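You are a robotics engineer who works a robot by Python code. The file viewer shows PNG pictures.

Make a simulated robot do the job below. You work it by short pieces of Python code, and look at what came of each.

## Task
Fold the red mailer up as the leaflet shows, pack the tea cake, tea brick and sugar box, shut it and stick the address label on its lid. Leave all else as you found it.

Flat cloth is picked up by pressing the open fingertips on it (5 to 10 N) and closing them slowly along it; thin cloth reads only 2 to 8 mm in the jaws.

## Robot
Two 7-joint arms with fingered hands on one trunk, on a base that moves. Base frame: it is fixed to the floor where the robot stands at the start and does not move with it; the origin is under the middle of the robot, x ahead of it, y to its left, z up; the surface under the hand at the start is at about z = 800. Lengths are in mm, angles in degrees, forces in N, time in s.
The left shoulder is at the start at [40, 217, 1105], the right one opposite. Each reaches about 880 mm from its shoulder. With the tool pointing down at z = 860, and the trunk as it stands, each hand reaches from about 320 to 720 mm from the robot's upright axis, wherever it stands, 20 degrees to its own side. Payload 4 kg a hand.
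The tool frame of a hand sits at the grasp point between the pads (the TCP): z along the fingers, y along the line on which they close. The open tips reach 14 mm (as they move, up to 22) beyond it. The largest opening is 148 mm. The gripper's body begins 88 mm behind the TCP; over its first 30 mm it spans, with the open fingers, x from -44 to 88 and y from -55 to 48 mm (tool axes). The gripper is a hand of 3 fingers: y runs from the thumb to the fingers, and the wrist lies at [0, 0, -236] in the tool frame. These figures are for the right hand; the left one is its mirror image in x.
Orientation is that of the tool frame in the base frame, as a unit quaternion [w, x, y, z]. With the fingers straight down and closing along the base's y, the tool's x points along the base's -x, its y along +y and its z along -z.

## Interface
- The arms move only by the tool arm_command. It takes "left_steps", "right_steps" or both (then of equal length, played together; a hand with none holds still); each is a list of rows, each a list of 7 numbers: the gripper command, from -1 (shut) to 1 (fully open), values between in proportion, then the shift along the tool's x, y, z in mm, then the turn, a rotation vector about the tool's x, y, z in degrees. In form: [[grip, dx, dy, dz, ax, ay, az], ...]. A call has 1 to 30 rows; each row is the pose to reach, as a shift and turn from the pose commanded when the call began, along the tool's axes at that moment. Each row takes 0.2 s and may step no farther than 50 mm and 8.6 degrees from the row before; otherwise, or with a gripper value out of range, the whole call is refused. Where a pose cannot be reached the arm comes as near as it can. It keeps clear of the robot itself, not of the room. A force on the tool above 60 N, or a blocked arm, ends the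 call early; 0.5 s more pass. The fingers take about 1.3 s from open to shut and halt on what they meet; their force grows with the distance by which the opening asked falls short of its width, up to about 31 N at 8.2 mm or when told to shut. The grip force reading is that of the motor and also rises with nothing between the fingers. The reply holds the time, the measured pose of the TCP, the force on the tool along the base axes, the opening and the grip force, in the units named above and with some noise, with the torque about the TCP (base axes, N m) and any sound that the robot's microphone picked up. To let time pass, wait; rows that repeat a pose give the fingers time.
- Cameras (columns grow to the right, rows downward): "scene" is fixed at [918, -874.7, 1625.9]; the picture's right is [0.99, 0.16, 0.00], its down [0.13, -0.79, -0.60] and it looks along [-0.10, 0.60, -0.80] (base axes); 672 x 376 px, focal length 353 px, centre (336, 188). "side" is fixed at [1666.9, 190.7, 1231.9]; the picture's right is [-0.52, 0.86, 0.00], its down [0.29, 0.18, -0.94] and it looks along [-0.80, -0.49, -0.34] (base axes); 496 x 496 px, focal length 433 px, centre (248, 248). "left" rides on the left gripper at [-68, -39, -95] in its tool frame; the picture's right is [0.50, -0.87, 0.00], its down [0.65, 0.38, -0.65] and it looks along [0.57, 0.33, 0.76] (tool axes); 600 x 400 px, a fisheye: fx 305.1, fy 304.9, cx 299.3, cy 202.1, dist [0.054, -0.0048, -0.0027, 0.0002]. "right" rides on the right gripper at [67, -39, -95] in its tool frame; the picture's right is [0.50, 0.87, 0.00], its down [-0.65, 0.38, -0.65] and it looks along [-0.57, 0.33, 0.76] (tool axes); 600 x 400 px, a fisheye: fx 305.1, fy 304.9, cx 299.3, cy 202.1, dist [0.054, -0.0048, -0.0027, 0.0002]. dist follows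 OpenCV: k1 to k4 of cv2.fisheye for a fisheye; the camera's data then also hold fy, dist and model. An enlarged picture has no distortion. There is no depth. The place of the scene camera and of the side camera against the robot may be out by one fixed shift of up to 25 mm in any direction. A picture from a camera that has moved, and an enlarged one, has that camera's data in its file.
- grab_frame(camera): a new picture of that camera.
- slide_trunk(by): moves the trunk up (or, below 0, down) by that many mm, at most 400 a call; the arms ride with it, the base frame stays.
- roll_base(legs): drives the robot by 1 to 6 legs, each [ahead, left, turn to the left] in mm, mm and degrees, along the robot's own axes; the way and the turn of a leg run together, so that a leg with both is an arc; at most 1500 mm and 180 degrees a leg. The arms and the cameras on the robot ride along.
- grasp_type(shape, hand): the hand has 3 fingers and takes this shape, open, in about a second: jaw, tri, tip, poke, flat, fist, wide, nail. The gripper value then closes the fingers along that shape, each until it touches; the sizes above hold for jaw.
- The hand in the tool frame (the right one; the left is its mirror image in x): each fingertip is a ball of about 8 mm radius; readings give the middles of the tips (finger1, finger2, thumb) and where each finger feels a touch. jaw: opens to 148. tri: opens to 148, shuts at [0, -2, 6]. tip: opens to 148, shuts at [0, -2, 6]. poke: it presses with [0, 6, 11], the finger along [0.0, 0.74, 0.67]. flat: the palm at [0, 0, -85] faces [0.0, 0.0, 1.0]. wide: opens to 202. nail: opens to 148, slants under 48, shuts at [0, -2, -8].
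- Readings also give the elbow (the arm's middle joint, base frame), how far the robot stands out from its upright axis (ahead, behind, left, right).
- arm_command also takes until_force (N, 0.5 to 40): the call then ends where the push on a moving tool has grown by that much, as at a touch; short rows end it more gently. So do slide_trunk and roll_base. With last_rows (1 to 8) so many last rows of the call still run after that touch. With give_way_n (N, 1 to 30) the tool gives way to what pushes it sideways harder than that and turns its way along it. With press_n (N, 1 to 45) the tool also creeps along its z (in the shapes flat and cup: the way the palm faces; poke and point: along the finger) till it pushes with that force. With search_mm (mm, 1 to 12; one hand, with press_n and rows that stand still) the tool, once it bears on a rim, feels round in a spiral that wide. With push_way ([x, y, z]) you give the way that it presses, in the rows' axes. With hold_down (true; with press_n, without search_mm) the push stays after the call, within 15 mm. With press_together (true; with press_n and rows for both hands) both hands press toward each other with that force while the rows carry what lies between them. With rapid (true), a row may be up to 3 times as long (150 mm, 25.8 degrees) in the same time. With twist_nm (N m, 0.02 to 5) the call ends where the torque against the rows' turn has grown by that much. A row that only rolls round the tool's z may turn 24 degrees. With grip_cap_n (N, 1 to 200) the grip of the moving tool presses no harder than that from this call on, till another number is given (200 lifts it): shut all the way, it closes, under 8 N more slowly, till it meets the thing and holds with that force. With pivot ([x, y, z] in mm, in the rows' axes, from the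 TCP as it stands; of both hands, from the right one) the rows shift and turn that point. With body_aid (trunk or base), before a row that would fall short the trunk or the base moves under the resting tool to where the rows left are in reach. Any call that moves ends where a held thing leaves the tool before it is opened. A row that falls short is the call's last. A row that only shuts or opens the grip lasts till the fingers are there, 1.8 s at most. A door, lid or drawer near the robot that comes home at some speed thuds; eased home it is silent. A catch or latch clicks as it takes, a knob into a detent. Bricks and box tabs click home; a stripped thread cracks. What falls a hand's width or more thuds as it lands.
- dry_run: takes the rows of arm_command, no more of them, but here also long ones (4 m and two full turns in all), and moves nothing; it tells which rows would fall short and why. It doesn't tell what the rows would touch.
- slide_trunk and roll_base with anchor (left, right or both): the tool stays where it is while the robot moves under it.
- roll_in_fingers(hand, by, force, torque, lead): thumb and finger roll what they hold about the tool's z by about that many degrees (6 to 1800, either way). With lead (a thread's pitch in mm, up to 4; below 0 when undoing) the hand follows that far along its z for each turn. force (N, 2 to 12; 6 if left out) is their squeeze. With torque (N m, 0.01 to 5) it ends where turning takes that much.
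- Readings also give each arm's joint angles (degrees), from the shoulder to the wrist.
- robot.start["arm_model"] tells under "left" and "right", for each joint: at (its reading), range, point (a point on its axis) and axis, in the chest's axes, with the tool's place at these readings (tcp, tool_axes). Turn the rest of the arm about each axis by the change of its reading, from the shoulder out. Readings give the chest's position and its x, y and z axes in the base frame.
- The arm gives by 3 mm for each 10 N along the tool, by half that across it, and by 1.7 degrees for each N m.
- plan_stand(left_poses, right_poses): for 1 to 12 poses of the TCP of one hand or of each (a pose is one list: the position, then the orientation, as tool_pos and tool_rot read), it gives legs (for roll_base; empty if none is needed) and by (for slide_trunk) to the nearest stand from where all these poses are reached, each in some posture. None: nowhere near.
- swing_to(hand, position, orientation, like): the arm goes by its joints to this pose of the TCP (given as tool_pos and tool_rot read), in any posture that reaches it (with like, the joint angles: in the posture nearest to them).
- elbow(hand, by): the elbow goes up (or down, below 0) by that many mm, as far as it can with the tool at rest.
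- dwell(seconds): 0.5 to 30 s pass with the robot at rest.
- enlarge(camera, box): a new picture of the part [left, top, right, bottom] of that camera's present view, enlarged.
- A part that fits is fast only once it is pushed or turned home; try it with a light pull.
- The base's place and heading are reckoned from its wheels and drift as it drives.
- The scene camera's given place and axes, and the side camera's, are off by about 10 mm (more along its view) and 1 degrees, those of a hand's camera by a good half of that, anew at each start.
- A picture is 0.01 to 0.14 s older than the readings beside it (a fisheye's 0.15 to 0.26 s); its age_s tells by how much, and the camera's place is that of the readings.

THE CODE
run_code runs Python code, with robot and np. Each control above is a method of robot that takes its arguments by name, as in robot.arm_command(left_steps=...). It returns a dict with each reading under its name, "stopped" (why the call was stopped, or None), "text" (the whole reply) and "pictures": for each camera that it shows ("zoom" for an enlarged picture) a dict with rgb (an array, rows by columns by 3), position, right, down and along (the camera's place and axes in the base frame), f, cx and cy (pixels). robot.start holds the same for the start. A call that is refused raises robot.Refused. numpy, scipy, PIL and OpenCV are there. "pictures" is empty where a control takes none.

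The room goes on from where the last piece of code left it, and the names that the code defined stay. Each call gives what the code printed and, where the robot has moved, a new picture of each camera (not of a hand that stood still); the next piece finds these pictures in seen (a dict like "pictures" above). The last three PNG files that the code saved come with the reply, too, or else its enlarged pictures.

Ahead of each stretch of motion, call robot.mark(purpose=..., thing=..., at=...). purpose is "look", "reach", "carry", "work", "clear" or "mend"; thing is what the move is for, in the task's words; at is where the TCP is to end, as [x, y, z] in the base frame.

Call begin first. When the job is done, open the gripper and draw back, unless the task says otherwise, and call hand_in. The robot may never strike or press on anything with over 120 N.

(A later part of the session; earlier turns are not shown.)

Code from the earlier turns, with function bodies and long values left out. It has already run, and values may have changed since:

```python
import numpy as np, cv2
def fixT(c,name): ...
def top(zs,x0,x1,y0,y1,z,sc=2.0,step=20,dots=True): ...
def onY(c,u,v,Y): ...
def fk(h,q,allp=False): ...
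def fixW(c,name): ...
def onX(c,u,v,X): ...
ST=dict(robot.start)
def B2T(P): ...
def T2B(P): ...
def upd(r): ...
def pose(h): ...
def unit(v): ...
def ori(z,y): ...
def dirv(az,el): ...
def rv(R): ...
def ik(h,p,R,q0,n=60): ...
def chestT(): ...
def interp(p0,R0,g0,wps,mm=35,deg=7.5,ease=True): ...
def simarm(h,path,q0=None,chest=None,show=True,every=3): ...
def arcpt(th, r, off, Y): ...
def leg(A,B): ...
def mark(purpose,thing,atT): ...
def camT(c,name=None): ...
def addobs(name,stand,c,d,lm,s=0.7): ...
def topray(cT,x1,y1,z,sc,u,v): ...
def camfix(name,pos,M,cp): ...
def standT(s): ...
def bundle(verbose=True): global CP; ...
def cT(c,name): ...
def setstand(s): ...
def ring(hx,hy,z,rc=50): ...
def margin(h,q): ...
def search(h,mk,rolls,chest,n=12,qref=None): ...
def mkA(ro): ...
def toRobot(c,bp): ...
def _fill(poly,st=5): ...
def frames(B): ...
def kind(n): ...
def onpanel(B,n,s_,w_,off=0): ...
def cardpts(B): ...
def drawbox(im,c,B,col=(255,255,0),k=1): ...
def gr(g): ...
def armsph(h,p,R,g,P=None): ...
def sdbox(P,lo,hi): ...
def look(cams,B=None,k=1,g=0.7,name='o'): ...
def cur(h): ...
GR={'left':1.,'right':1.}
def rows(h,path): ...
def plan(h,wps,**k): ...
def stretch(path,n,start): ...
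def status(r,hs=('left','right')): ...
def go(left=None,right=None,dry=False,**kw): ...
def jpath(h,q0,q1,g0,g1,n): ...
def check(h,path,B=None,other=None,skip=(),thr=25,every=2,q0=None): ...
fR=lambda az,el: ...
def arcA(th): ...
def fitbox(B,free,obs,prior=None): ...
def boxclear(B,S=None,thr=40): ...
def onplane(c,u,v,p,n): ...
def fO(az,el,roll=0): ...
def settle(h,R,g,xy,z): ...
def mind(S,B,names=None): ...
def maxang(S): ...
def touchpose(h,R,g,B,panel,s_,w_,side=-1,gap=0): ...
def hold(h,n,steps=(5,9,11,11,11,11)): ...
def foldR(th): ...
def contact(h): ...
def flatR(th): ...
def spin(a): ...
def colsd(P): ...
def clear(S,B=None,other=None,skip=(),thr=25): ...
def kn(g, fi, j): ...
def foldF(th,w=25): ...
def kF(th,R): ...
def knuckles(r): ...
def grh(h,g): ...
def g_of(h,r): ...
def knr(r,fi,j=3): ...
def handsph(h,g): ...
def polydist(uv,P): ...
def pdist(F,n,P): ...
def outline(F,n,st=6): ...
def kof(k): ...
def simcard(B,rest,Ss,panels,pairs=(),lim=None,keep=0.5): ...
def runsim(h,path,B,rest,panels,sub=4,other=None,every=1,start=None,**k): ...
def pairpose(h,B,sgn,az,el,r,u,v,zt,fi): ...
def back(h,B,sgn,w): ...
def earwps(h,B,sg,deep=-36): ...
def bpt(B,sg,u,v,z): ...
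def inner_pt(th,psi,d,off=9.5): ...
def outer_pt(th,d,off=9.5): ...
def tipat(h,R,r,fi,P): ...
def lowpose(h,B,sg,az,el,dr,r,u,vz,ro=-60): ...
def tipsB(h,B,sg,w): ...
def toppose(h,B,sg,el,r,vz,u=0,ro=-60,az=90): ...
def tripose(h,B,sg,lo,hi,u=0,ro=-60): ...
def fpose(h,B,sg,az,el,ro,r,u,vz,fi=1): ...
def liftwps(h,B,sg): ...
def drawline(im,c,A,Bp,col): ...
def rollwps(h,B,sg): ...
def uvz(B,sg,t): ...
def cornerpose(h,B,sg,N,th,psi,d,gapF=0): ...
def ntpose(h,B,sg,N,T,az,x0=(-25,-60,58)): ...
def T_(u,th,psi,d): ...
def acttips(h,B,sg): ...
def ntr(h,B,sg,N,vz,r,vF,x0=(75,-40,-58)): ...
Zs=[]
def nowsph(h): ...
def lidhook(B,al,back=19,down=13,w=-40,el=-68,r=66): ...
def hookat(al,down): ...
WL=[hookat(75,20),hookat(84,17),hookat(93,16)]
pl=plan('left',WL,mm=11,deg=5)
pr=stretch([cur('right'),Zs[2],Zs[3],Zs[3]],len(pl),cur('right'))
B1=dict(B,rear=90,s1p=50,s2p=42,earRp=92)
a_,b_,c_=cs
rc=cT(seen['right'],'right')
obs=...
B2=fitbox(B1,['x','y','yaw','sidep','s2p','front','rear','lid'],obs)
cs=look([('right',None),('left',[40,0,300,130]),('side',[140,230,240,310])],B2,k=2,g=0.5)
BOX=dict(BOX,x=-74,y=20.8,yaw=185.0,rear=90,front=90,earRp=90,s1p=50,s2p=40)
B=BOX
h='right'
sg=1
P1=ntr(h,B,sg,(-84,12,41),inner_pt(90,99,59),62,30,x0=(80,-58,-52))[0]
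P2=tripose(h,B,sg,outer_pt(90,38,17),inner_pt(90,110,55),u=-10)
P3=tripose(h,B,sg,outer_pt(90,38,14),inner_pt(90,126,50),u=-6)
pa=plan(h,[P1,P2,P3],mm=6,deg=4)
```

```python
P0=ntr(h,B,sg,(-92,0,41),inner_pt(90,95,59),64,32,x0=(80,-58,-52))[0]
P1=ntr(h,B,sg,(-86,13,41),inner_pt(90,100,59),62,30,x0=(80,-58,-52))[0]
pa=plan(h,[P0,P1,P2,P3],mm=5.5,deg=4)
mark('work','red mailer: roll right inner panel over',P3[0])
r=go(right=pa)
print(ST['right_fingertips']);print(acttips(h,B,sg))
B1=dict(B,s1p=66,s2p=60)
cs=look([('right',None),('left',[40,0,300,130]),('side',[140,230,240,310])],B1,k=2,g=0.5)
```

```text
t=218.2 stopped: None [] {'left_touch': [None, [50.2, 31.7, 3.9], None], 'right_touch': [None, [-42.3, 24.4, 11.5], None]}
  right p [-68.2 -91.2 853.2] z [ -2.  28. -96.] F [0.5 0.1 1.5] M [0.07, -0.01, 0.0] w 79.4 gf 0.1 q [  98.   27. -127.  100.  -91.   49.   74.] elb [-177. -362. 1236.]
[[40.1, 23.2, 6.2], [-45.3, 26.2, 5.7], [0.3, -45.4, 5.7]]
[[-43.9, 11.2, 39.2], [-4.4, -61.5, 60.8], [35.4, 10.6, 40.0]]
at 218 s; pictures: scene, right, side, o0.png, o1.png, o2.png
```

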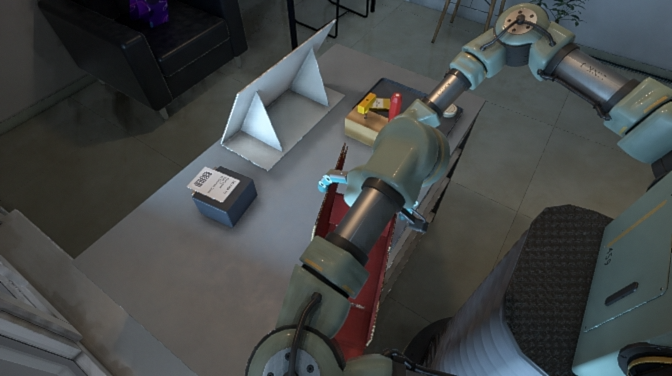

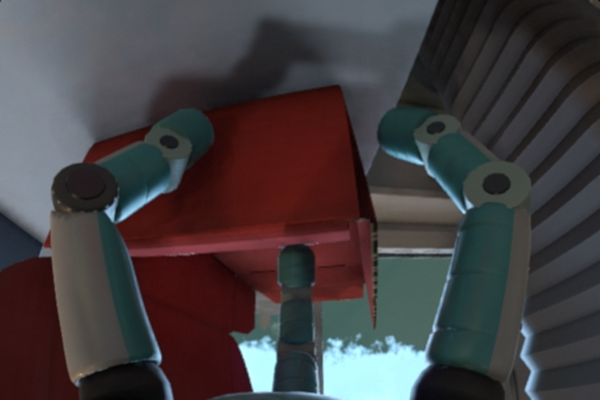

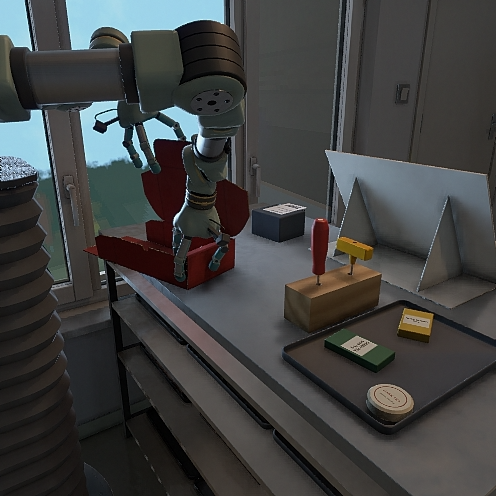

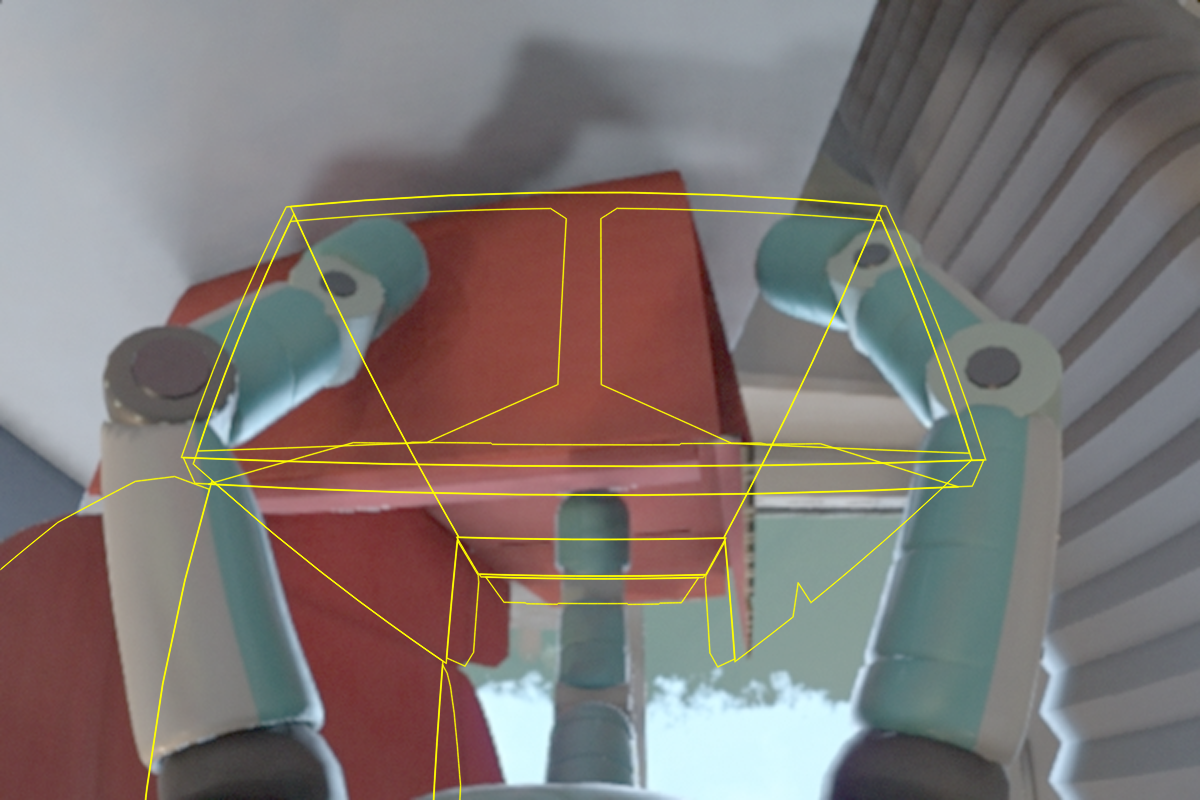

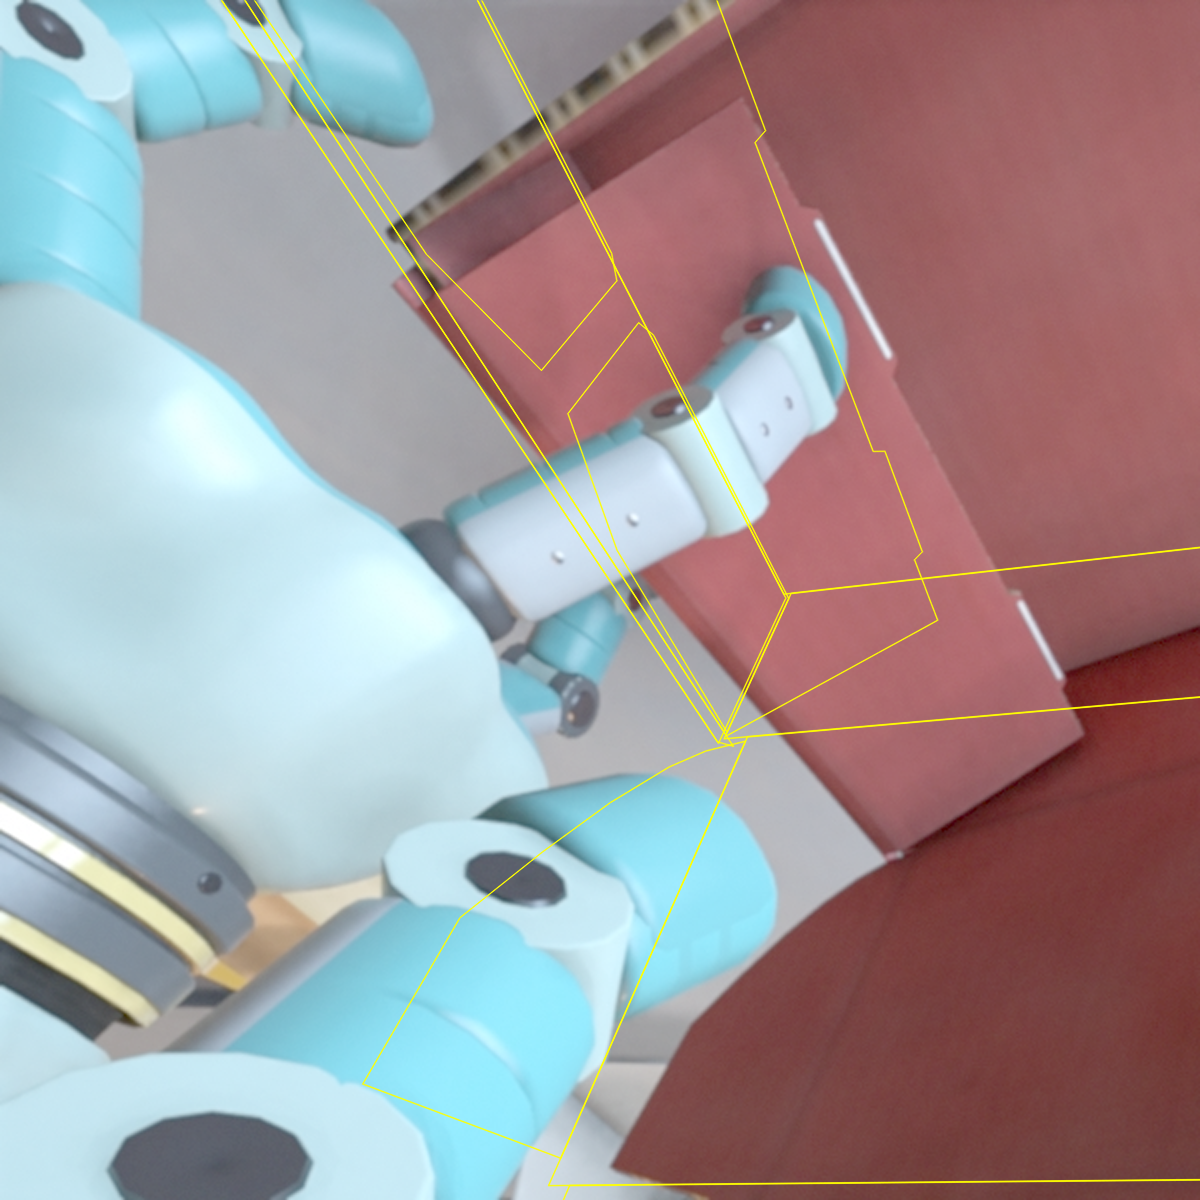

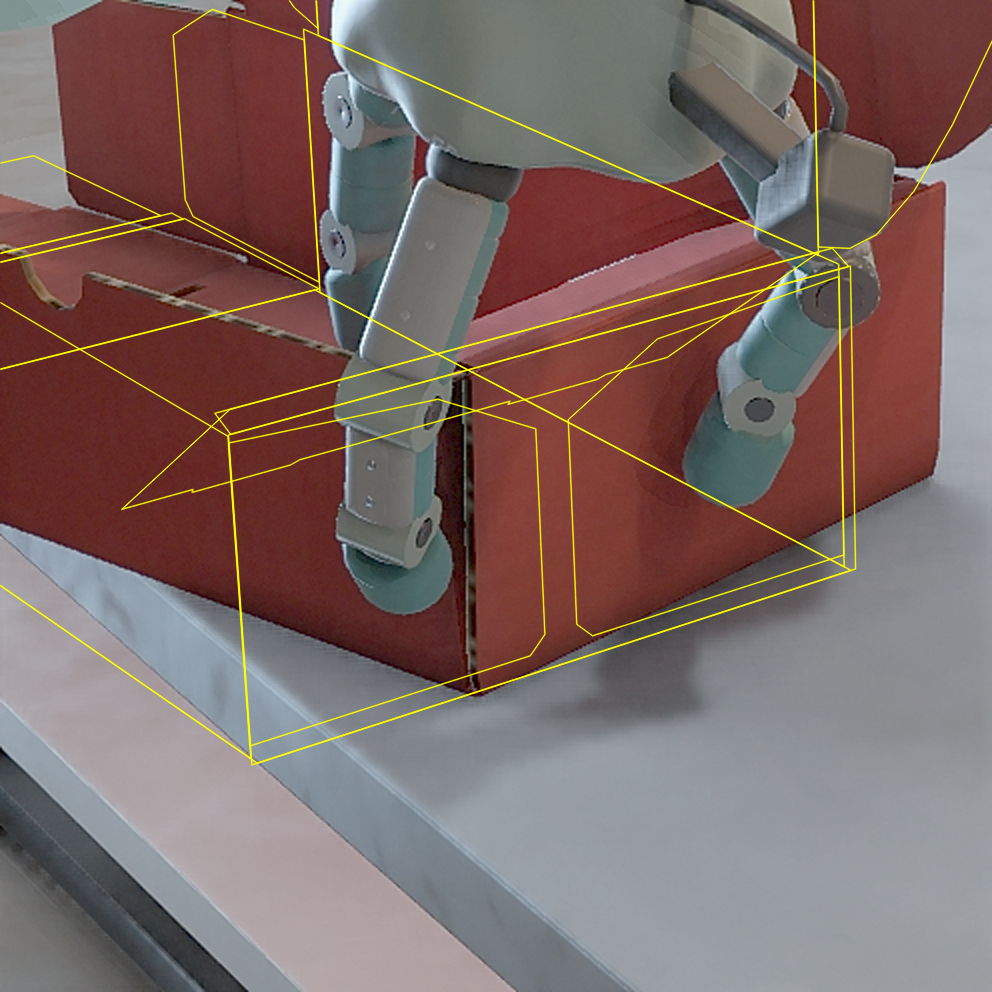

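```python
a_,b_,c_=cs
obs=[(c_,478/2,696/2,'sidep',0,79.5,-1.5),(c_,935/2,476/2,'sidep',0,-79.5,-1.5),(c_,468/2,368/2,'sidep',75,79.5),(c_,945/2,184/2,'sidep',75,-79.5,-1.5),(c_,85/2,276/2,'front',73.5,11),(c_,52/2,30/2,'earRm',74,56),
(b_,742/2,99/2,'innerp',72.5,72.5,-1.5),(b_,1084/2,735/2,'innerp',72.5,-72.5,-1.5),(b_,390/2,233/2,'front',73.5,119),(b_,393/2,287/2,'sidep',75,79.5),(b_,890/2,860/2,'sidep',75,-79.5),
(a_,680/2,171/2,'sidep',0,79.5,-1.5),(a_,188/2,287/2,'sidep',0,-79.5,-1.5),(a_,722/2,436/2,'sidep',75,79.5,-1.5)]
B2=fitbox(dict(B1,x=-50,y=35,yaw=200,s1p=58,s2p=52),['x','y','yaw','sidep','s2p','front','rear'],obs)
cs=look([('left',None),('scene',[280,130,450,376]),('side',[70,130,270,330])],B2,k=2,g=0.5)
print(acttips(h,B2,sg))
```

```text
{'x': np.float64(-50.7), 'y': np.float64(35.1), 'yaw': np.float64(198.1), 'sidep': np.float64(90.1), 's2p': np.float64(56.7), 'front': np.float64(84.0), 'rear': np.float64(93.4)} res [1.  1.4 2.3 1.9 1.7 0.3 2.6 2.6 2.1 1.4 1.  2.5 2.7 3.1]
[[-99.5, 4.1, 39.2], [-44.6, -57.7, 60.8], [-22.1, 21.5, 40.0]]
at 218 s; pictures: o0.png, o1.png, o2.png
```

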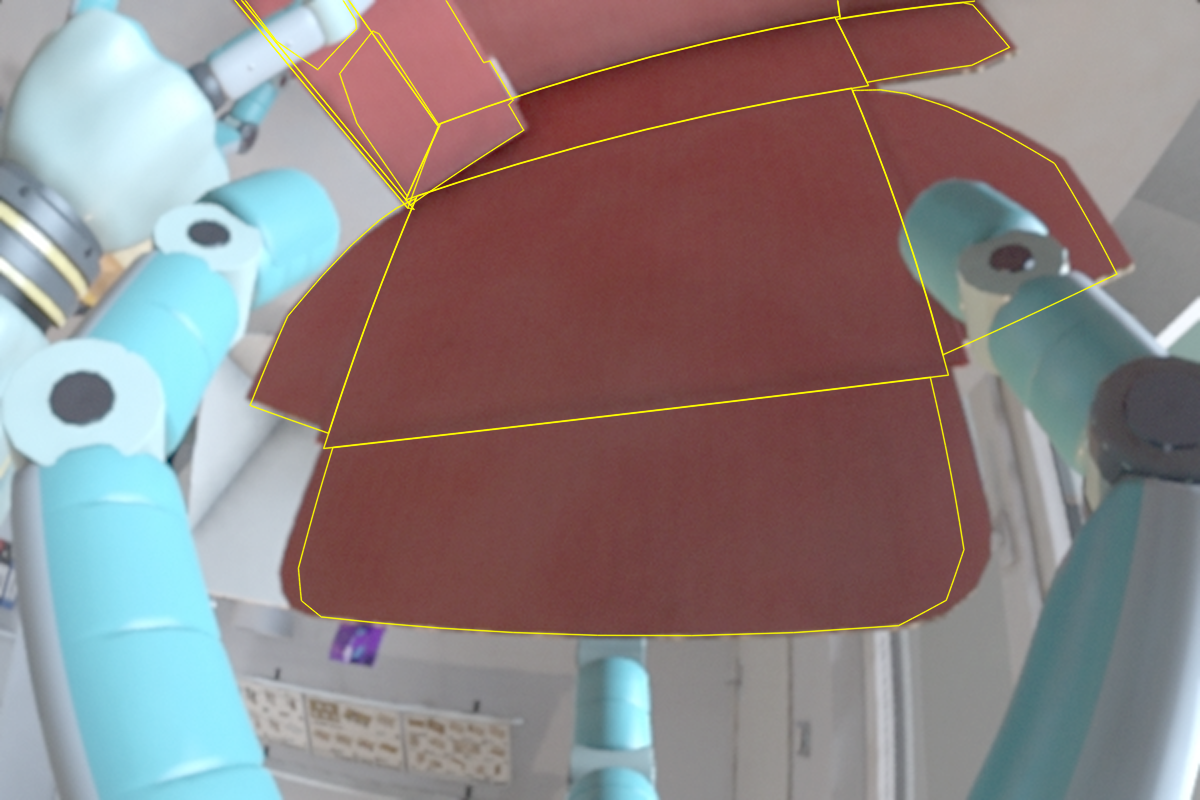

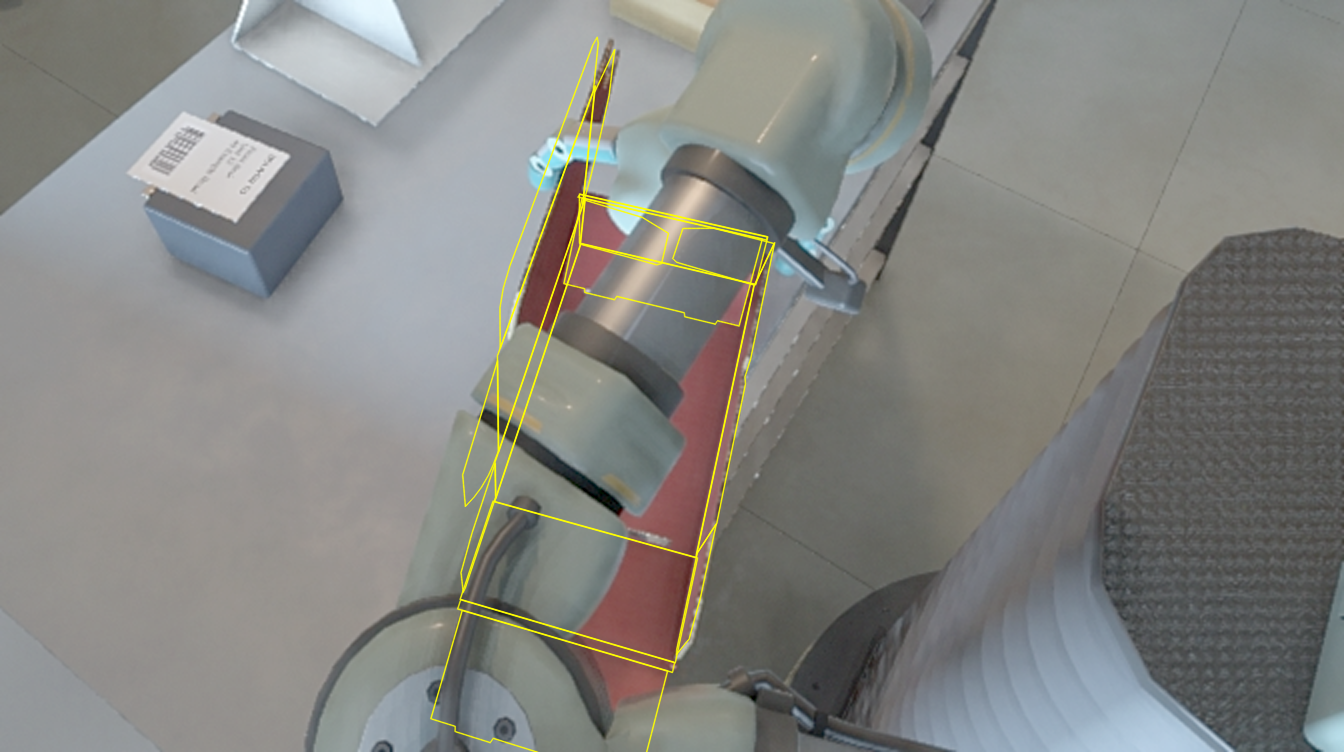

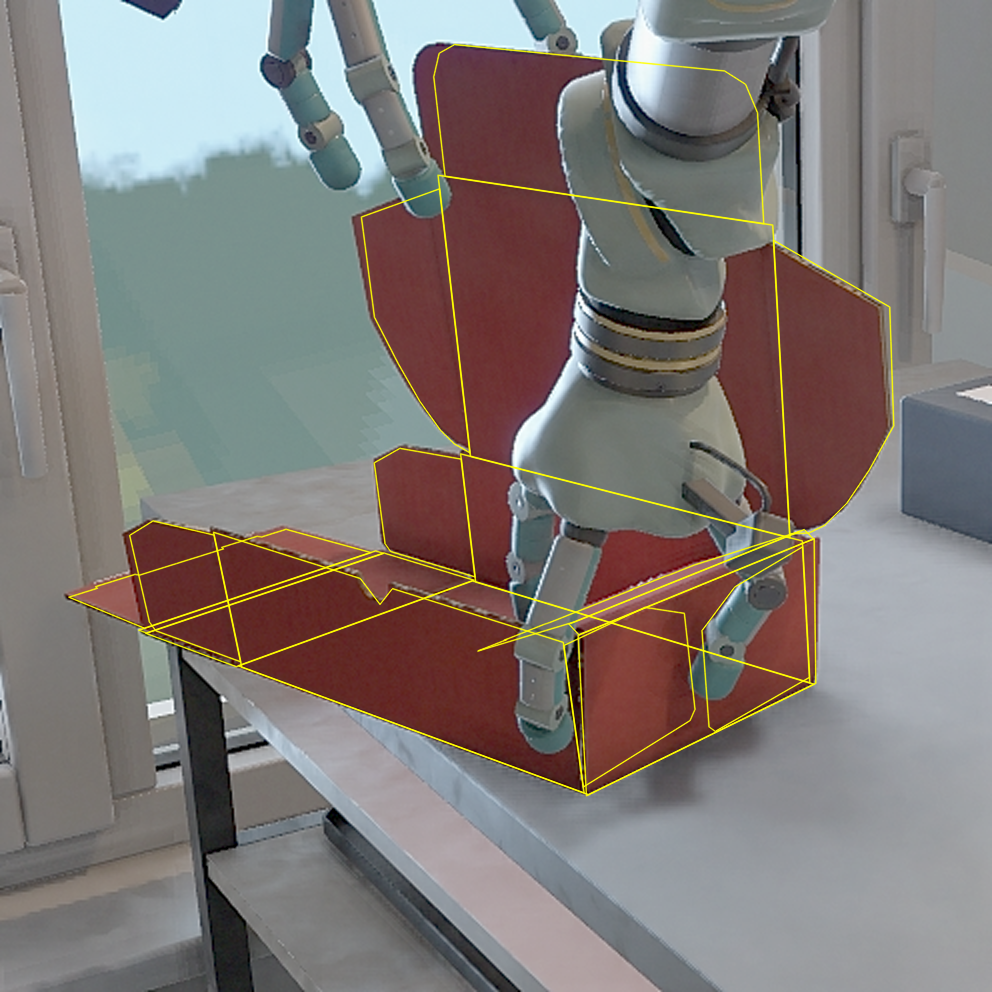

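```python
BOX=dict(B2,rear=88,front=85);B=BOX
SR=nowsph('right')
RH=fO(-68,-60,60)
c0=onpanel(B,'base',2,-52)
pH,part=settle('left',RH,-1,c0[:2],803.0);print(pH,part)
pL,RL,gL=cur('left')
WL=[(pL+[28,2,24],RL,gL),(pL+[20,6,52],RL,gL),(np.array([-105,95,1105.]),fO(-30,-66,55),-0.1),(np.array([-108,100,1000.]),fO(-58,-61,59),-1),(pH+[-8,6,75],RH,-1),(pH+[0,0,5],RH,-1)]
pa=plan('left',WL,mm=34,deg=8)
np.set_printoptions(precision=0)
o=check('left',pa,dict(B,rear=86),SR,every=1,thr=30)
```

```text
[-62.1  86.1 818.2] tip2
0 [ -40.   67. 1072.] [  90.   25.  -73.  112. -149.  124.  157.] elb [-170.  347. 1213.]  tuck/tip1:10
1 [ -36.   70. 1102.] [  93.   25.  -72.  109. -147.  125.  155.] elb [-171.  346. 1234.]  tuck/tip1:20
2 [ -51.   76. 1113.] [  94.   27.  -71.  113. -144.  126.  152.] elb [-176.  358. 1240.]  
3 [ -78.   85. 1111.] [  93.   31.  -69.  120. -142.  124.  149.] elb [-185.  379. 1233.]  
4 [-101.   93. 1107.] [  91.   34.  -67.  126. -139.  122.  146.] elb [-194.  398. 1226.]  
5 [-106.   96. 1100.] [  89.   36.  -65.  127. -137.  118.  140.] elb [-202.  411. 1214.]  
6 [-107.   98. 1080.] [  85.   39.  -65.  129. -135.  113.  133.] elb [-211.  425. 1193.]  
7 [-108.   99. 1052.] [  80.   41.  -65.  129. -135.  106.  127.] elb [-223.  438. 1168.]  
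8 [-108.  100. 1020.] [  75.   43.  -65.  129. -134.  100.  119.] elb [-236.  449. 1143.]  
9 [-107.  100.  991.] [  70.   45.  -66.  128. -133.   94.  113.] elb [-247.  455. 1124.]  
10 [-98.  98. 962.] [  67.   45.  -68.  124. -134.   89.  108.] elb [-252.  454. 1107.]  
11 [-83.  96. 931.] [  64.   44.  -69.  119. -133.   85.  102.] elb [-253.  449. 1091.]  
12 [-71.  93. 900.] [  61.   42.  -70.  114. -132.   80.   96.] elb [-255.  442. 1076.]  
13 [-66.  90. 868.] [  58.   41.  -71.  110. -132.   77.   94.] elb [-258.  436. 1060.]  
14 [-63.  87. 836.] [  55.   40.  -72.  106. -134.   73.   93.] elb [-262.  429. 1044.]  base/tip2:18 table/tip2:21
15 [-62.  86. 823.] [  54.   39.  -72.  105. -134.   72.   92.] elb [-264.  426. 1037.]  base/tip2:5 table/tip2:8
at 218 s; pictures: none, as the robot has not moved
```

```python
mark('reach','red mailer: hold the base',pH)
r=go(left=pa)
mark('work','red mailer: hold the base',pH)
r=hold('left',18,steps=(4,7,9,9))
np.set_printoptions(precision=1)
status(r,['right']);print(acttips('right',B,1))
cs=look([('scene',[320,150,450,280]),('left',None),('side',[90,160,260,320])],dict(B,rear=86),k=2,g=0.5)
```

```text
t=222.6 stopped: None [] {'right_touch': [None, [-37.4, 19.9, 12.8], None]}
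  left p [-64.  87. 824.] z [ 19. -46. -87.] F [-0.  0.  0.] M [-0.0, 0.02, -0.02] w 0.0 gf 30.8 q [  55.   40.  -73.  107. -134.   72.   94.] elb [-264.  431. 1041.]
t=223.9 stopped: None [] {'right_touch': [None, [-38.9, 19.1, 13.5], None]}
  left p [-63.  88. 818.] z [ 19. -47. -86.] F [-3.  3. 21.] M [0.04, 0.01, -0.01] w 0.0 gf 31.2 q [  54.   40.  -72.  106. -134.   71.   93.] elb [-268.  429. 1036.]
['left_still pressing with: 18', 'left_fingertips: [[-4.1, 3.8, 5.5], [4.9, 2.6, 6.1], [-0.5, -5.5, 3.9]]', 'right_fingertips: [[40.1, 23.2, 6.2], [-39.4, 23.6, 7.0], [0.3, -45.4, 5.7]]']
t=223.9 stopped: None [] {'right_touch': [None, [-38.9, 19.1, 13.5], None]}
  right p [-66.4 -90.7 854.1] z [ -3.  28. -96.] F [-0.1 -0.3  1.2] M [0.06, -0.03, -0.02] w 75.1 gf 0.0 q [  98.   27. -126.   99.  -90.   49.   74.] elb [-178. -361. 1232.]
[[-97.7, 4.3, 40.2], [-44.8, -52.1, 58.6], [-20.2, 21.5, 40.8]]
at 224 s; pictures: scene, right, left, side, o0.png, o1.png, o2.png
```

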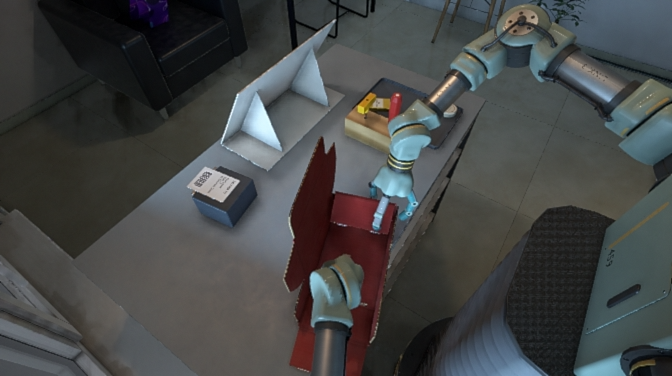

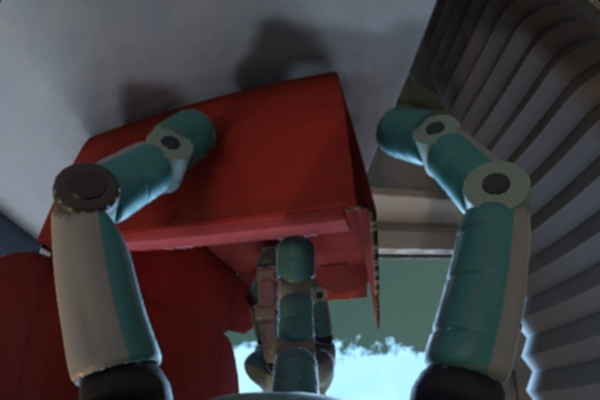

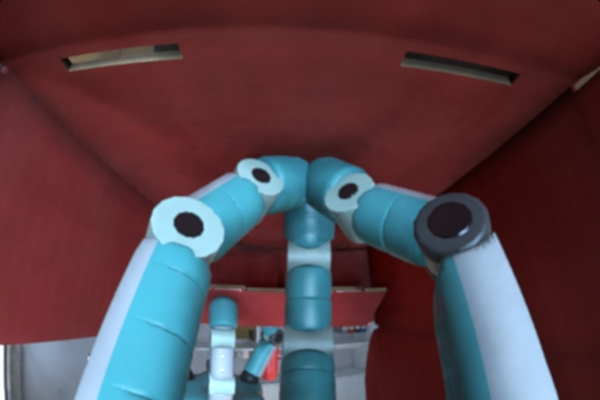

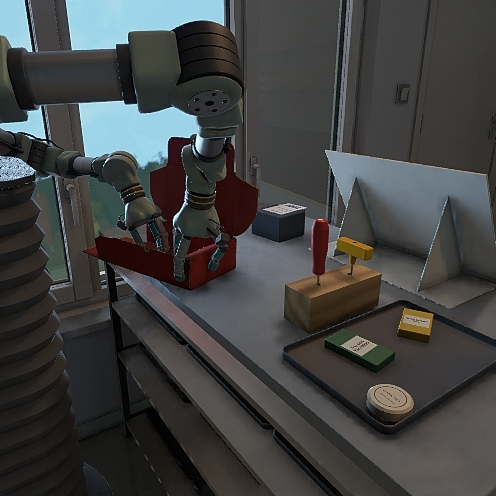

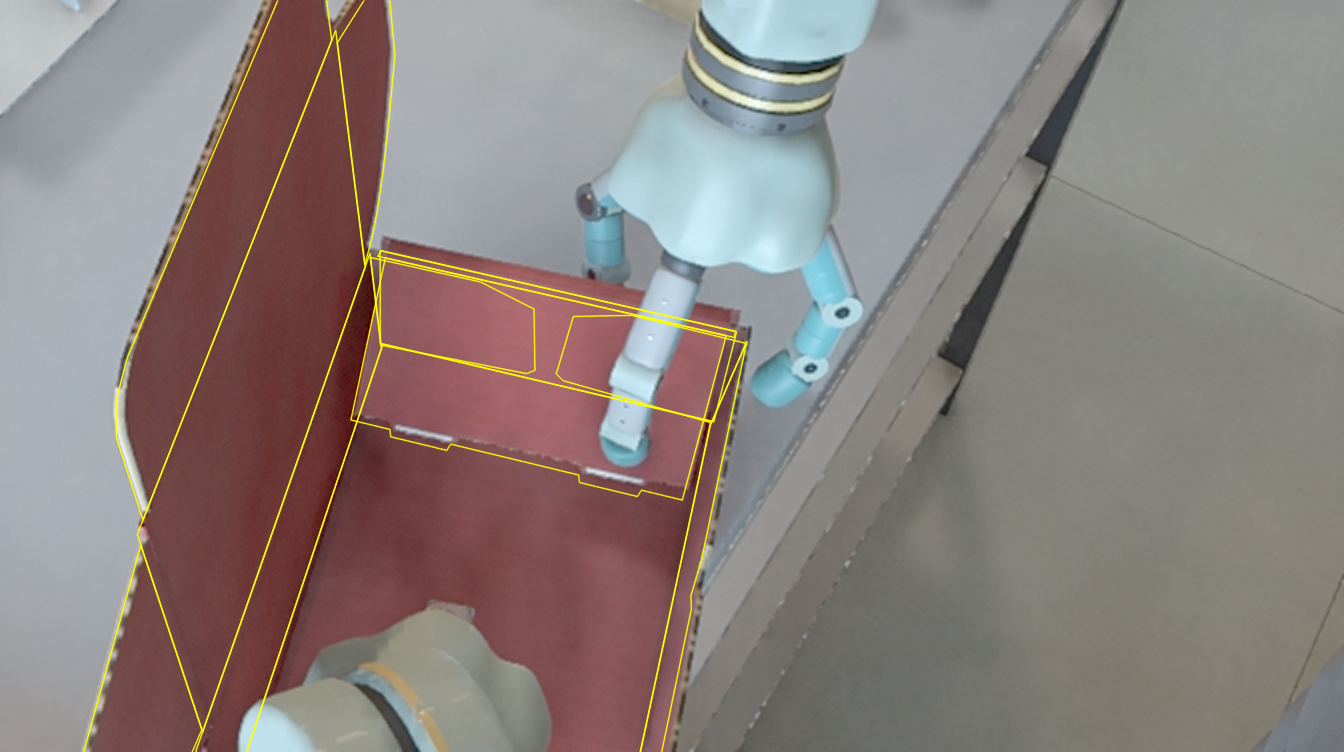

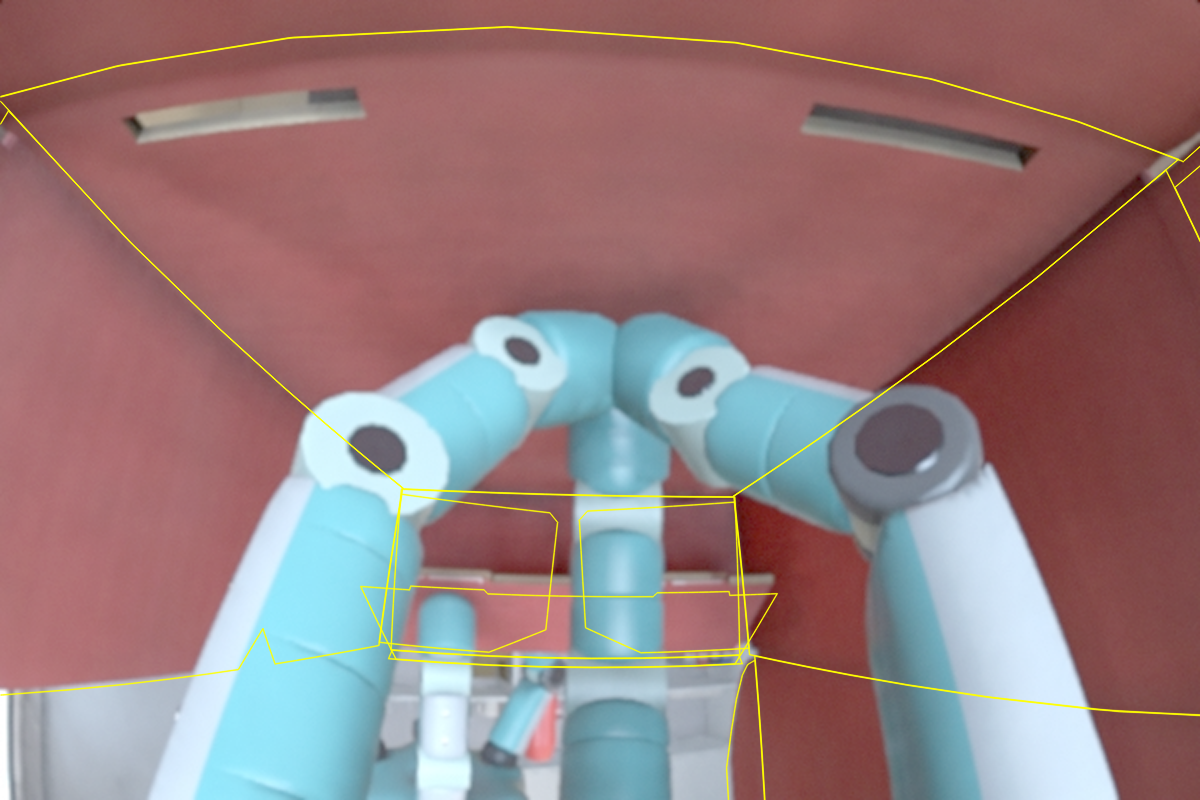

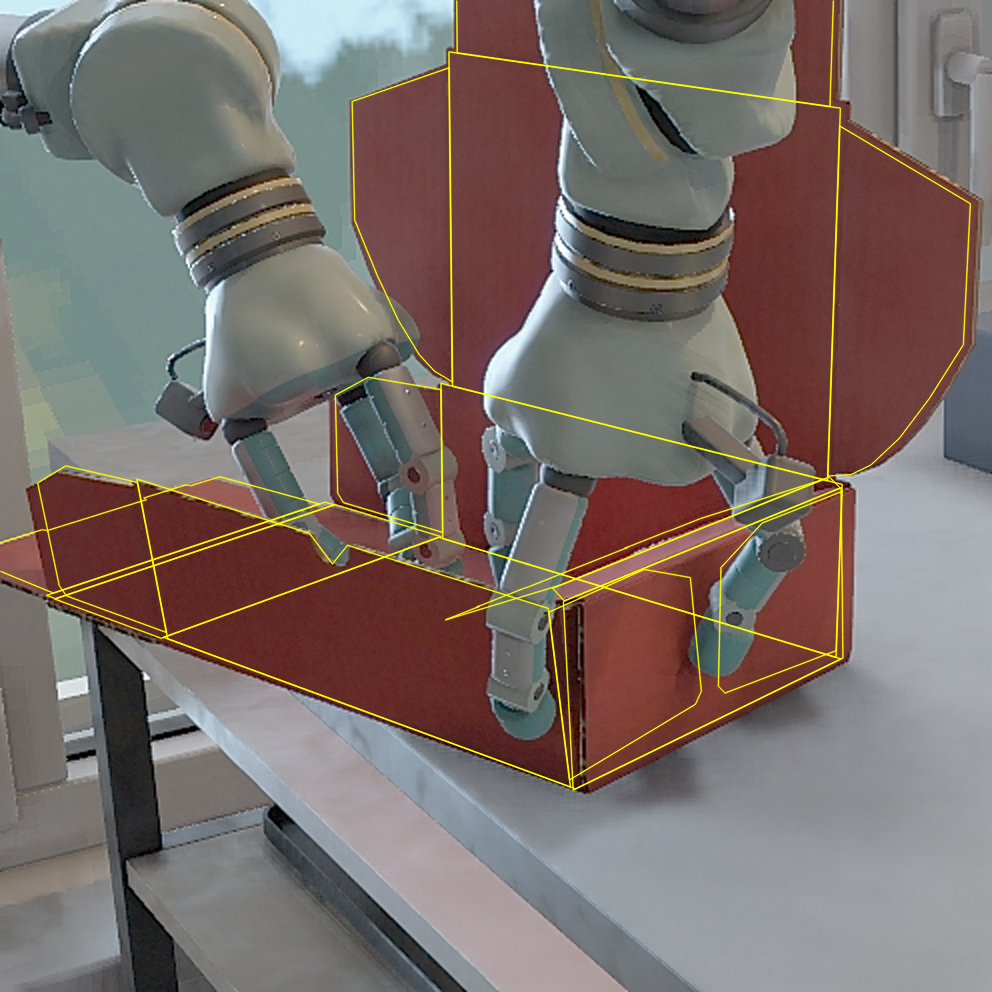

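```python
a_,b_,c_=cs;rc=cT(seen['right'],'right')
obs=[(c_,587/2,793/2,'sidep',0,79.5,-1.5),(c_,851/2,660/2,'sidep',0,-79.5,-1.5),(c_,582/2,602/2,'sidep',75,79.5),(c_,855/2,488/2,'sidep',75,-79.5,-1.5),(c_,27/2,488/2,'earFm',74,56),(c_,979/2,201/2,'dustp',65,123),
(b_,773/2,579/2,'innerp',72.5,-72.5),(b_,123/2,122/2,'base',56,-117.7,1.5),(b_,1041/2,150/2,'base',-56,-117.7,1.5),
(a_,360/2,416/2,'innerp',72.5,-72.5,-1.5),(a_,687/2,487/2,'innerp',72.5,72.5,-1.5),(a_,384/2,238/2,'sidep',75,-79.5),(a_,740/2,311/2,'sidep',75,79.5),
(rc,336,72,'sidep',0,79.5,-1.5),(rc,90,138,'sidep',0,-79.5,-1.5),(rc,357,206,'sidep',75,79.5,-1.5)]
B2=fitbox(dict(B,s1p=62,s2p=60),['x','y','yaw','sidep','s2p','front','rear'],obs)
BOX=dict(B2);B=BOX
print(acttips(h,B,sg),grh(h,GR[h]))
Q=[tripose(h,B,sg,outer_pt(90,40,18),inner_pt(90,126,51),u=-36),
   tripose(h,B,sg,outer_pt(90,38,13),inner_pt(90,136,49),u=-16),
   tripose(h,B,sg,outer_pt(90,38,9.5),inner_pt(90,150,47),u=-10),
   tripose(h,B,sg,outer_pt(90,38,9),inner_pt(90,165,46),u=-10),
   tripose(h,B,sg,outer_pt(90,38,9),inner_pt(90,179,44),u=-10)]
for w_,psi in zip(Q,(126,136,150,165,179)): print(tipsB(h,B,sg,w_),round(grh(h,w_[2])),clear(armsph(h,*w_),dict(B,s1p=psi/2,s2p=psi/2),nowsph('left'),thr=22))
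o=check(h,plan(h,Q,mm=6,deg=4),None,nowsph('left'),every=3,thr=40)
```

```text
{'x': np.float64(-50.9), 'y': np.float64(30.0), 'yaw': np.float64(199.2), 'sidep': np.float64(88.4), 's2p': np.float64(58.8), 'front': np.float64(81.8), 'rear': np.float64(85.8)} res [0.7 0.5 1.2 0.7 1.4 0.6 2.4 1.7 3.  3.  1.4 1.5 1.9 3.3 3.6 2.4]
[[-98.2, -2.4, 40.2], [-44.2, -57.8, 58.6], [-21.2, 16.4, 40.8]] 45.66977245819015
(-78 18 40) (-36 -53 56) (6 18 40) 48 innerp/tip2:-0 sidep/tipT:7 earRp/tipT:11 earFp/tip1:11 front/tip1:12 stripp/th:18
(-51 13 38) (-16 -47 49) (19 13 38) 41 innerp/tip2:0 sidep/tipT:3 earRp/tipT:6 earFp/tip1:6 stripp/th:15
(-38 9 38) (-10 -38 41) (18 9 38) 32 sidep/tipT:-1 innerp/tip2:1 earFp/tip1:3 earRp/tipT:3 stripp/th:10
(-31 9 38) (-10 -28 34) (11 9 38) 25 sidep/tip1:-1 innerp/tip2:1 earRp/tipT:2 earFp/tip1:3 stripp/th:5
(-25 9 38) (-10 -17 31) (5 9 38) 18 sidep/tip1:-1 innerp/tip2:1 stripp/f1:2 earRp/tipT:2 earFp/tip1:3 base/tip2:22
0 [-66. -95. 852.] [  97.   27. -127.   97.  -89.   51.   69.] elb [-178. -357. 1232.]  table/tip1:32
3 [-49. -93. 853.] [  97.   23. -126.   90.  -85.   57.   52.] elb [-170. -337. 1230.]  table/tip1:33
6 [-32. -87. 850.] [  96.   20. -126.   85.  -84.   59.   48.] elb [-163. -317. 1228.]  table/tip1:32
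9 [-22. -83. 846.] [  98.   14. -130.   83.  -89.   61.   54.] elb [-155. -279. 1239.]  table/tip1:31
12 [-21. -85. 844.] [ 101.    6. -136.   83.  -95.   65.   63.] elb [-151. -232. 1253.]  table/tip2:26
14 [-21. -87. 843.] [ 101.    3. -138.   83.  -97.   68.   65.] elb [-151. -210. 1255.]  table/tip2:25
at 224 s; pictures: none, as the robot has not moved
```

```python
Qa=ntr(h,B,sg,(-95,14,40),(-56,57),46,22,x0=(80,-72,-60))[0];print(tipsB(h,B,sg,Qa))
gq=cur(h)[2]
Q0=tripose(h,B,sg,outer_pt(90,40,16),inner_pt(90,127,50),u=-36)
pa=plan(h,[(Qa[0],Qa[1],gq),(Q0[0],Q0[1],gq)],mm=8,deg=4,ease=False)
pa+=stretch([Q[1]],5,pa[-1])+stretch([Q[2]],5,Q[1])+stretch([Q[3]],4,Q[2])+stretch([Q[4]],4,Q[3])
for w_ in pa: print(tipsB(h,B,sg,w_),round(grh(h,w_[2])))
mark('work','red mailer: roll right inner panel over, tabs into slots',Q[4][0])
r=go(right=pa)
print(ST['right_fingertips']);print(acttips(h,B,sg));print([l for l in r['text'].split('\n') if 'sound' in l or 'click' in l or 'hear' in l])
B1=dict(B,sidep=90,s1p=90,s2p=88)
cs=look([('scene',[340,170,420,240]),('left',[170,215,410,350]),('side',[150,210,260,300])],None,k=2,g=0.5)
```

```text
(-95 14 40) (-54 -52 57) (-22 20 70)
(-102 2 39) (-49 -54 58) (-25 20 44) 46
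(-101 4 40) (-50 -53 59) (-24 21 49) 46
(-100 6 41) (-51 -53 60) (-24 21 54) 46
(-99 8 41) (-52 -52 60) (-23 21 59) 46
(-98 10 41) (-53 -52 59) (-23 21 63) 46
(-97 12 41) (-53 -52 59) (-22 20 66) 46
(-95 14 40) (-54 -52 57) (-22 20 70) 46
(-95 14 41) (-54 -52 58) (-20 19 68) 46
(-94 14 42) (-53 -52 58) (-18 19 64) 46
(-91 14 42) (-51 -52 59) (-14 19 60) 46
(-88 15 42) (-48 -51 58) (-10 18 56) 46
(-84 15 42) (-44 -51 58) (-6 18 51) 46
(-80 15 41) (-40 -51 57) (-1 17 46) 46
(-76 16 40) (-36 -51 55) (4 16 40) 46
(-71 15 40) (-32 -50 54) (7 15 40) 45
(-66 15 39) (-28 -49 53) (10 15 39) 44
(-61 14 39) (-24 -49 51) (13 14 39) 43
(-56 14 38) (-20 -48 50) (16 14 38) 42
(-51 13 38) (-16 -47 49) (19 13 38) 41
(-49 12 38) (-15 -45 47) (19 12 38) 39
(-46 12 38) (-14 -44 45) (19 12 38) 37
(-43 11 38) (-12 -42 44) (18 11 38) 35
(-40 10 38) (-11 -40 42) (18 10 38) 34
(-38 9 38) (-10 -38 41) (18 9 38) 32
(-36 9 38) (-10 -36 39) (16 9 38) 30
(-34 9 38) (-10 -33 37) (14 9 38) 28
(-33 9 38) (-10 -30 35) (13 9 38) 26
(-31 9 38) (-10 -28 34) (11 9 38) 25
(-30 9 38) (-10 -25 33) (10 9 38) 23
(-28 9 38) (-10 -22 32) (8 9 38) 21
(-27 9 38) (-10 -20 32) (7 9 38) 20
(-25 9 38) (-10 -17 31) (5 9 38) 18
t=231.4 stopped: None [] {'right_touch': [[17.4, 14.1, 2.2], [-18.0, 10.8, 9.5], [-5.9, -36.0, -17.7]]}
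  right p [-17.6 -82.1 845. ] z [  9. -23. -97.] F [ 2.1 -2.9  2.1] M [0.15, 0.06, -0.05] w 45.6 gf 4.4 q [  99.    6. -131.   84. -105.   74.   65.] elb [-148. -229. 1239.]
[[22.9, 10.6, 3.5], [-21.4, 12.6, 3.5], [0.0, -28.8, 4.8]]
[[-26.0, 10.1, 43.5], [-5.7, -28.1, 34.0], [19.5, 10.2, 42.6]]
[]
at 231 s; pictures: scene, right, side, o0.png, o1.png, o2.png
```

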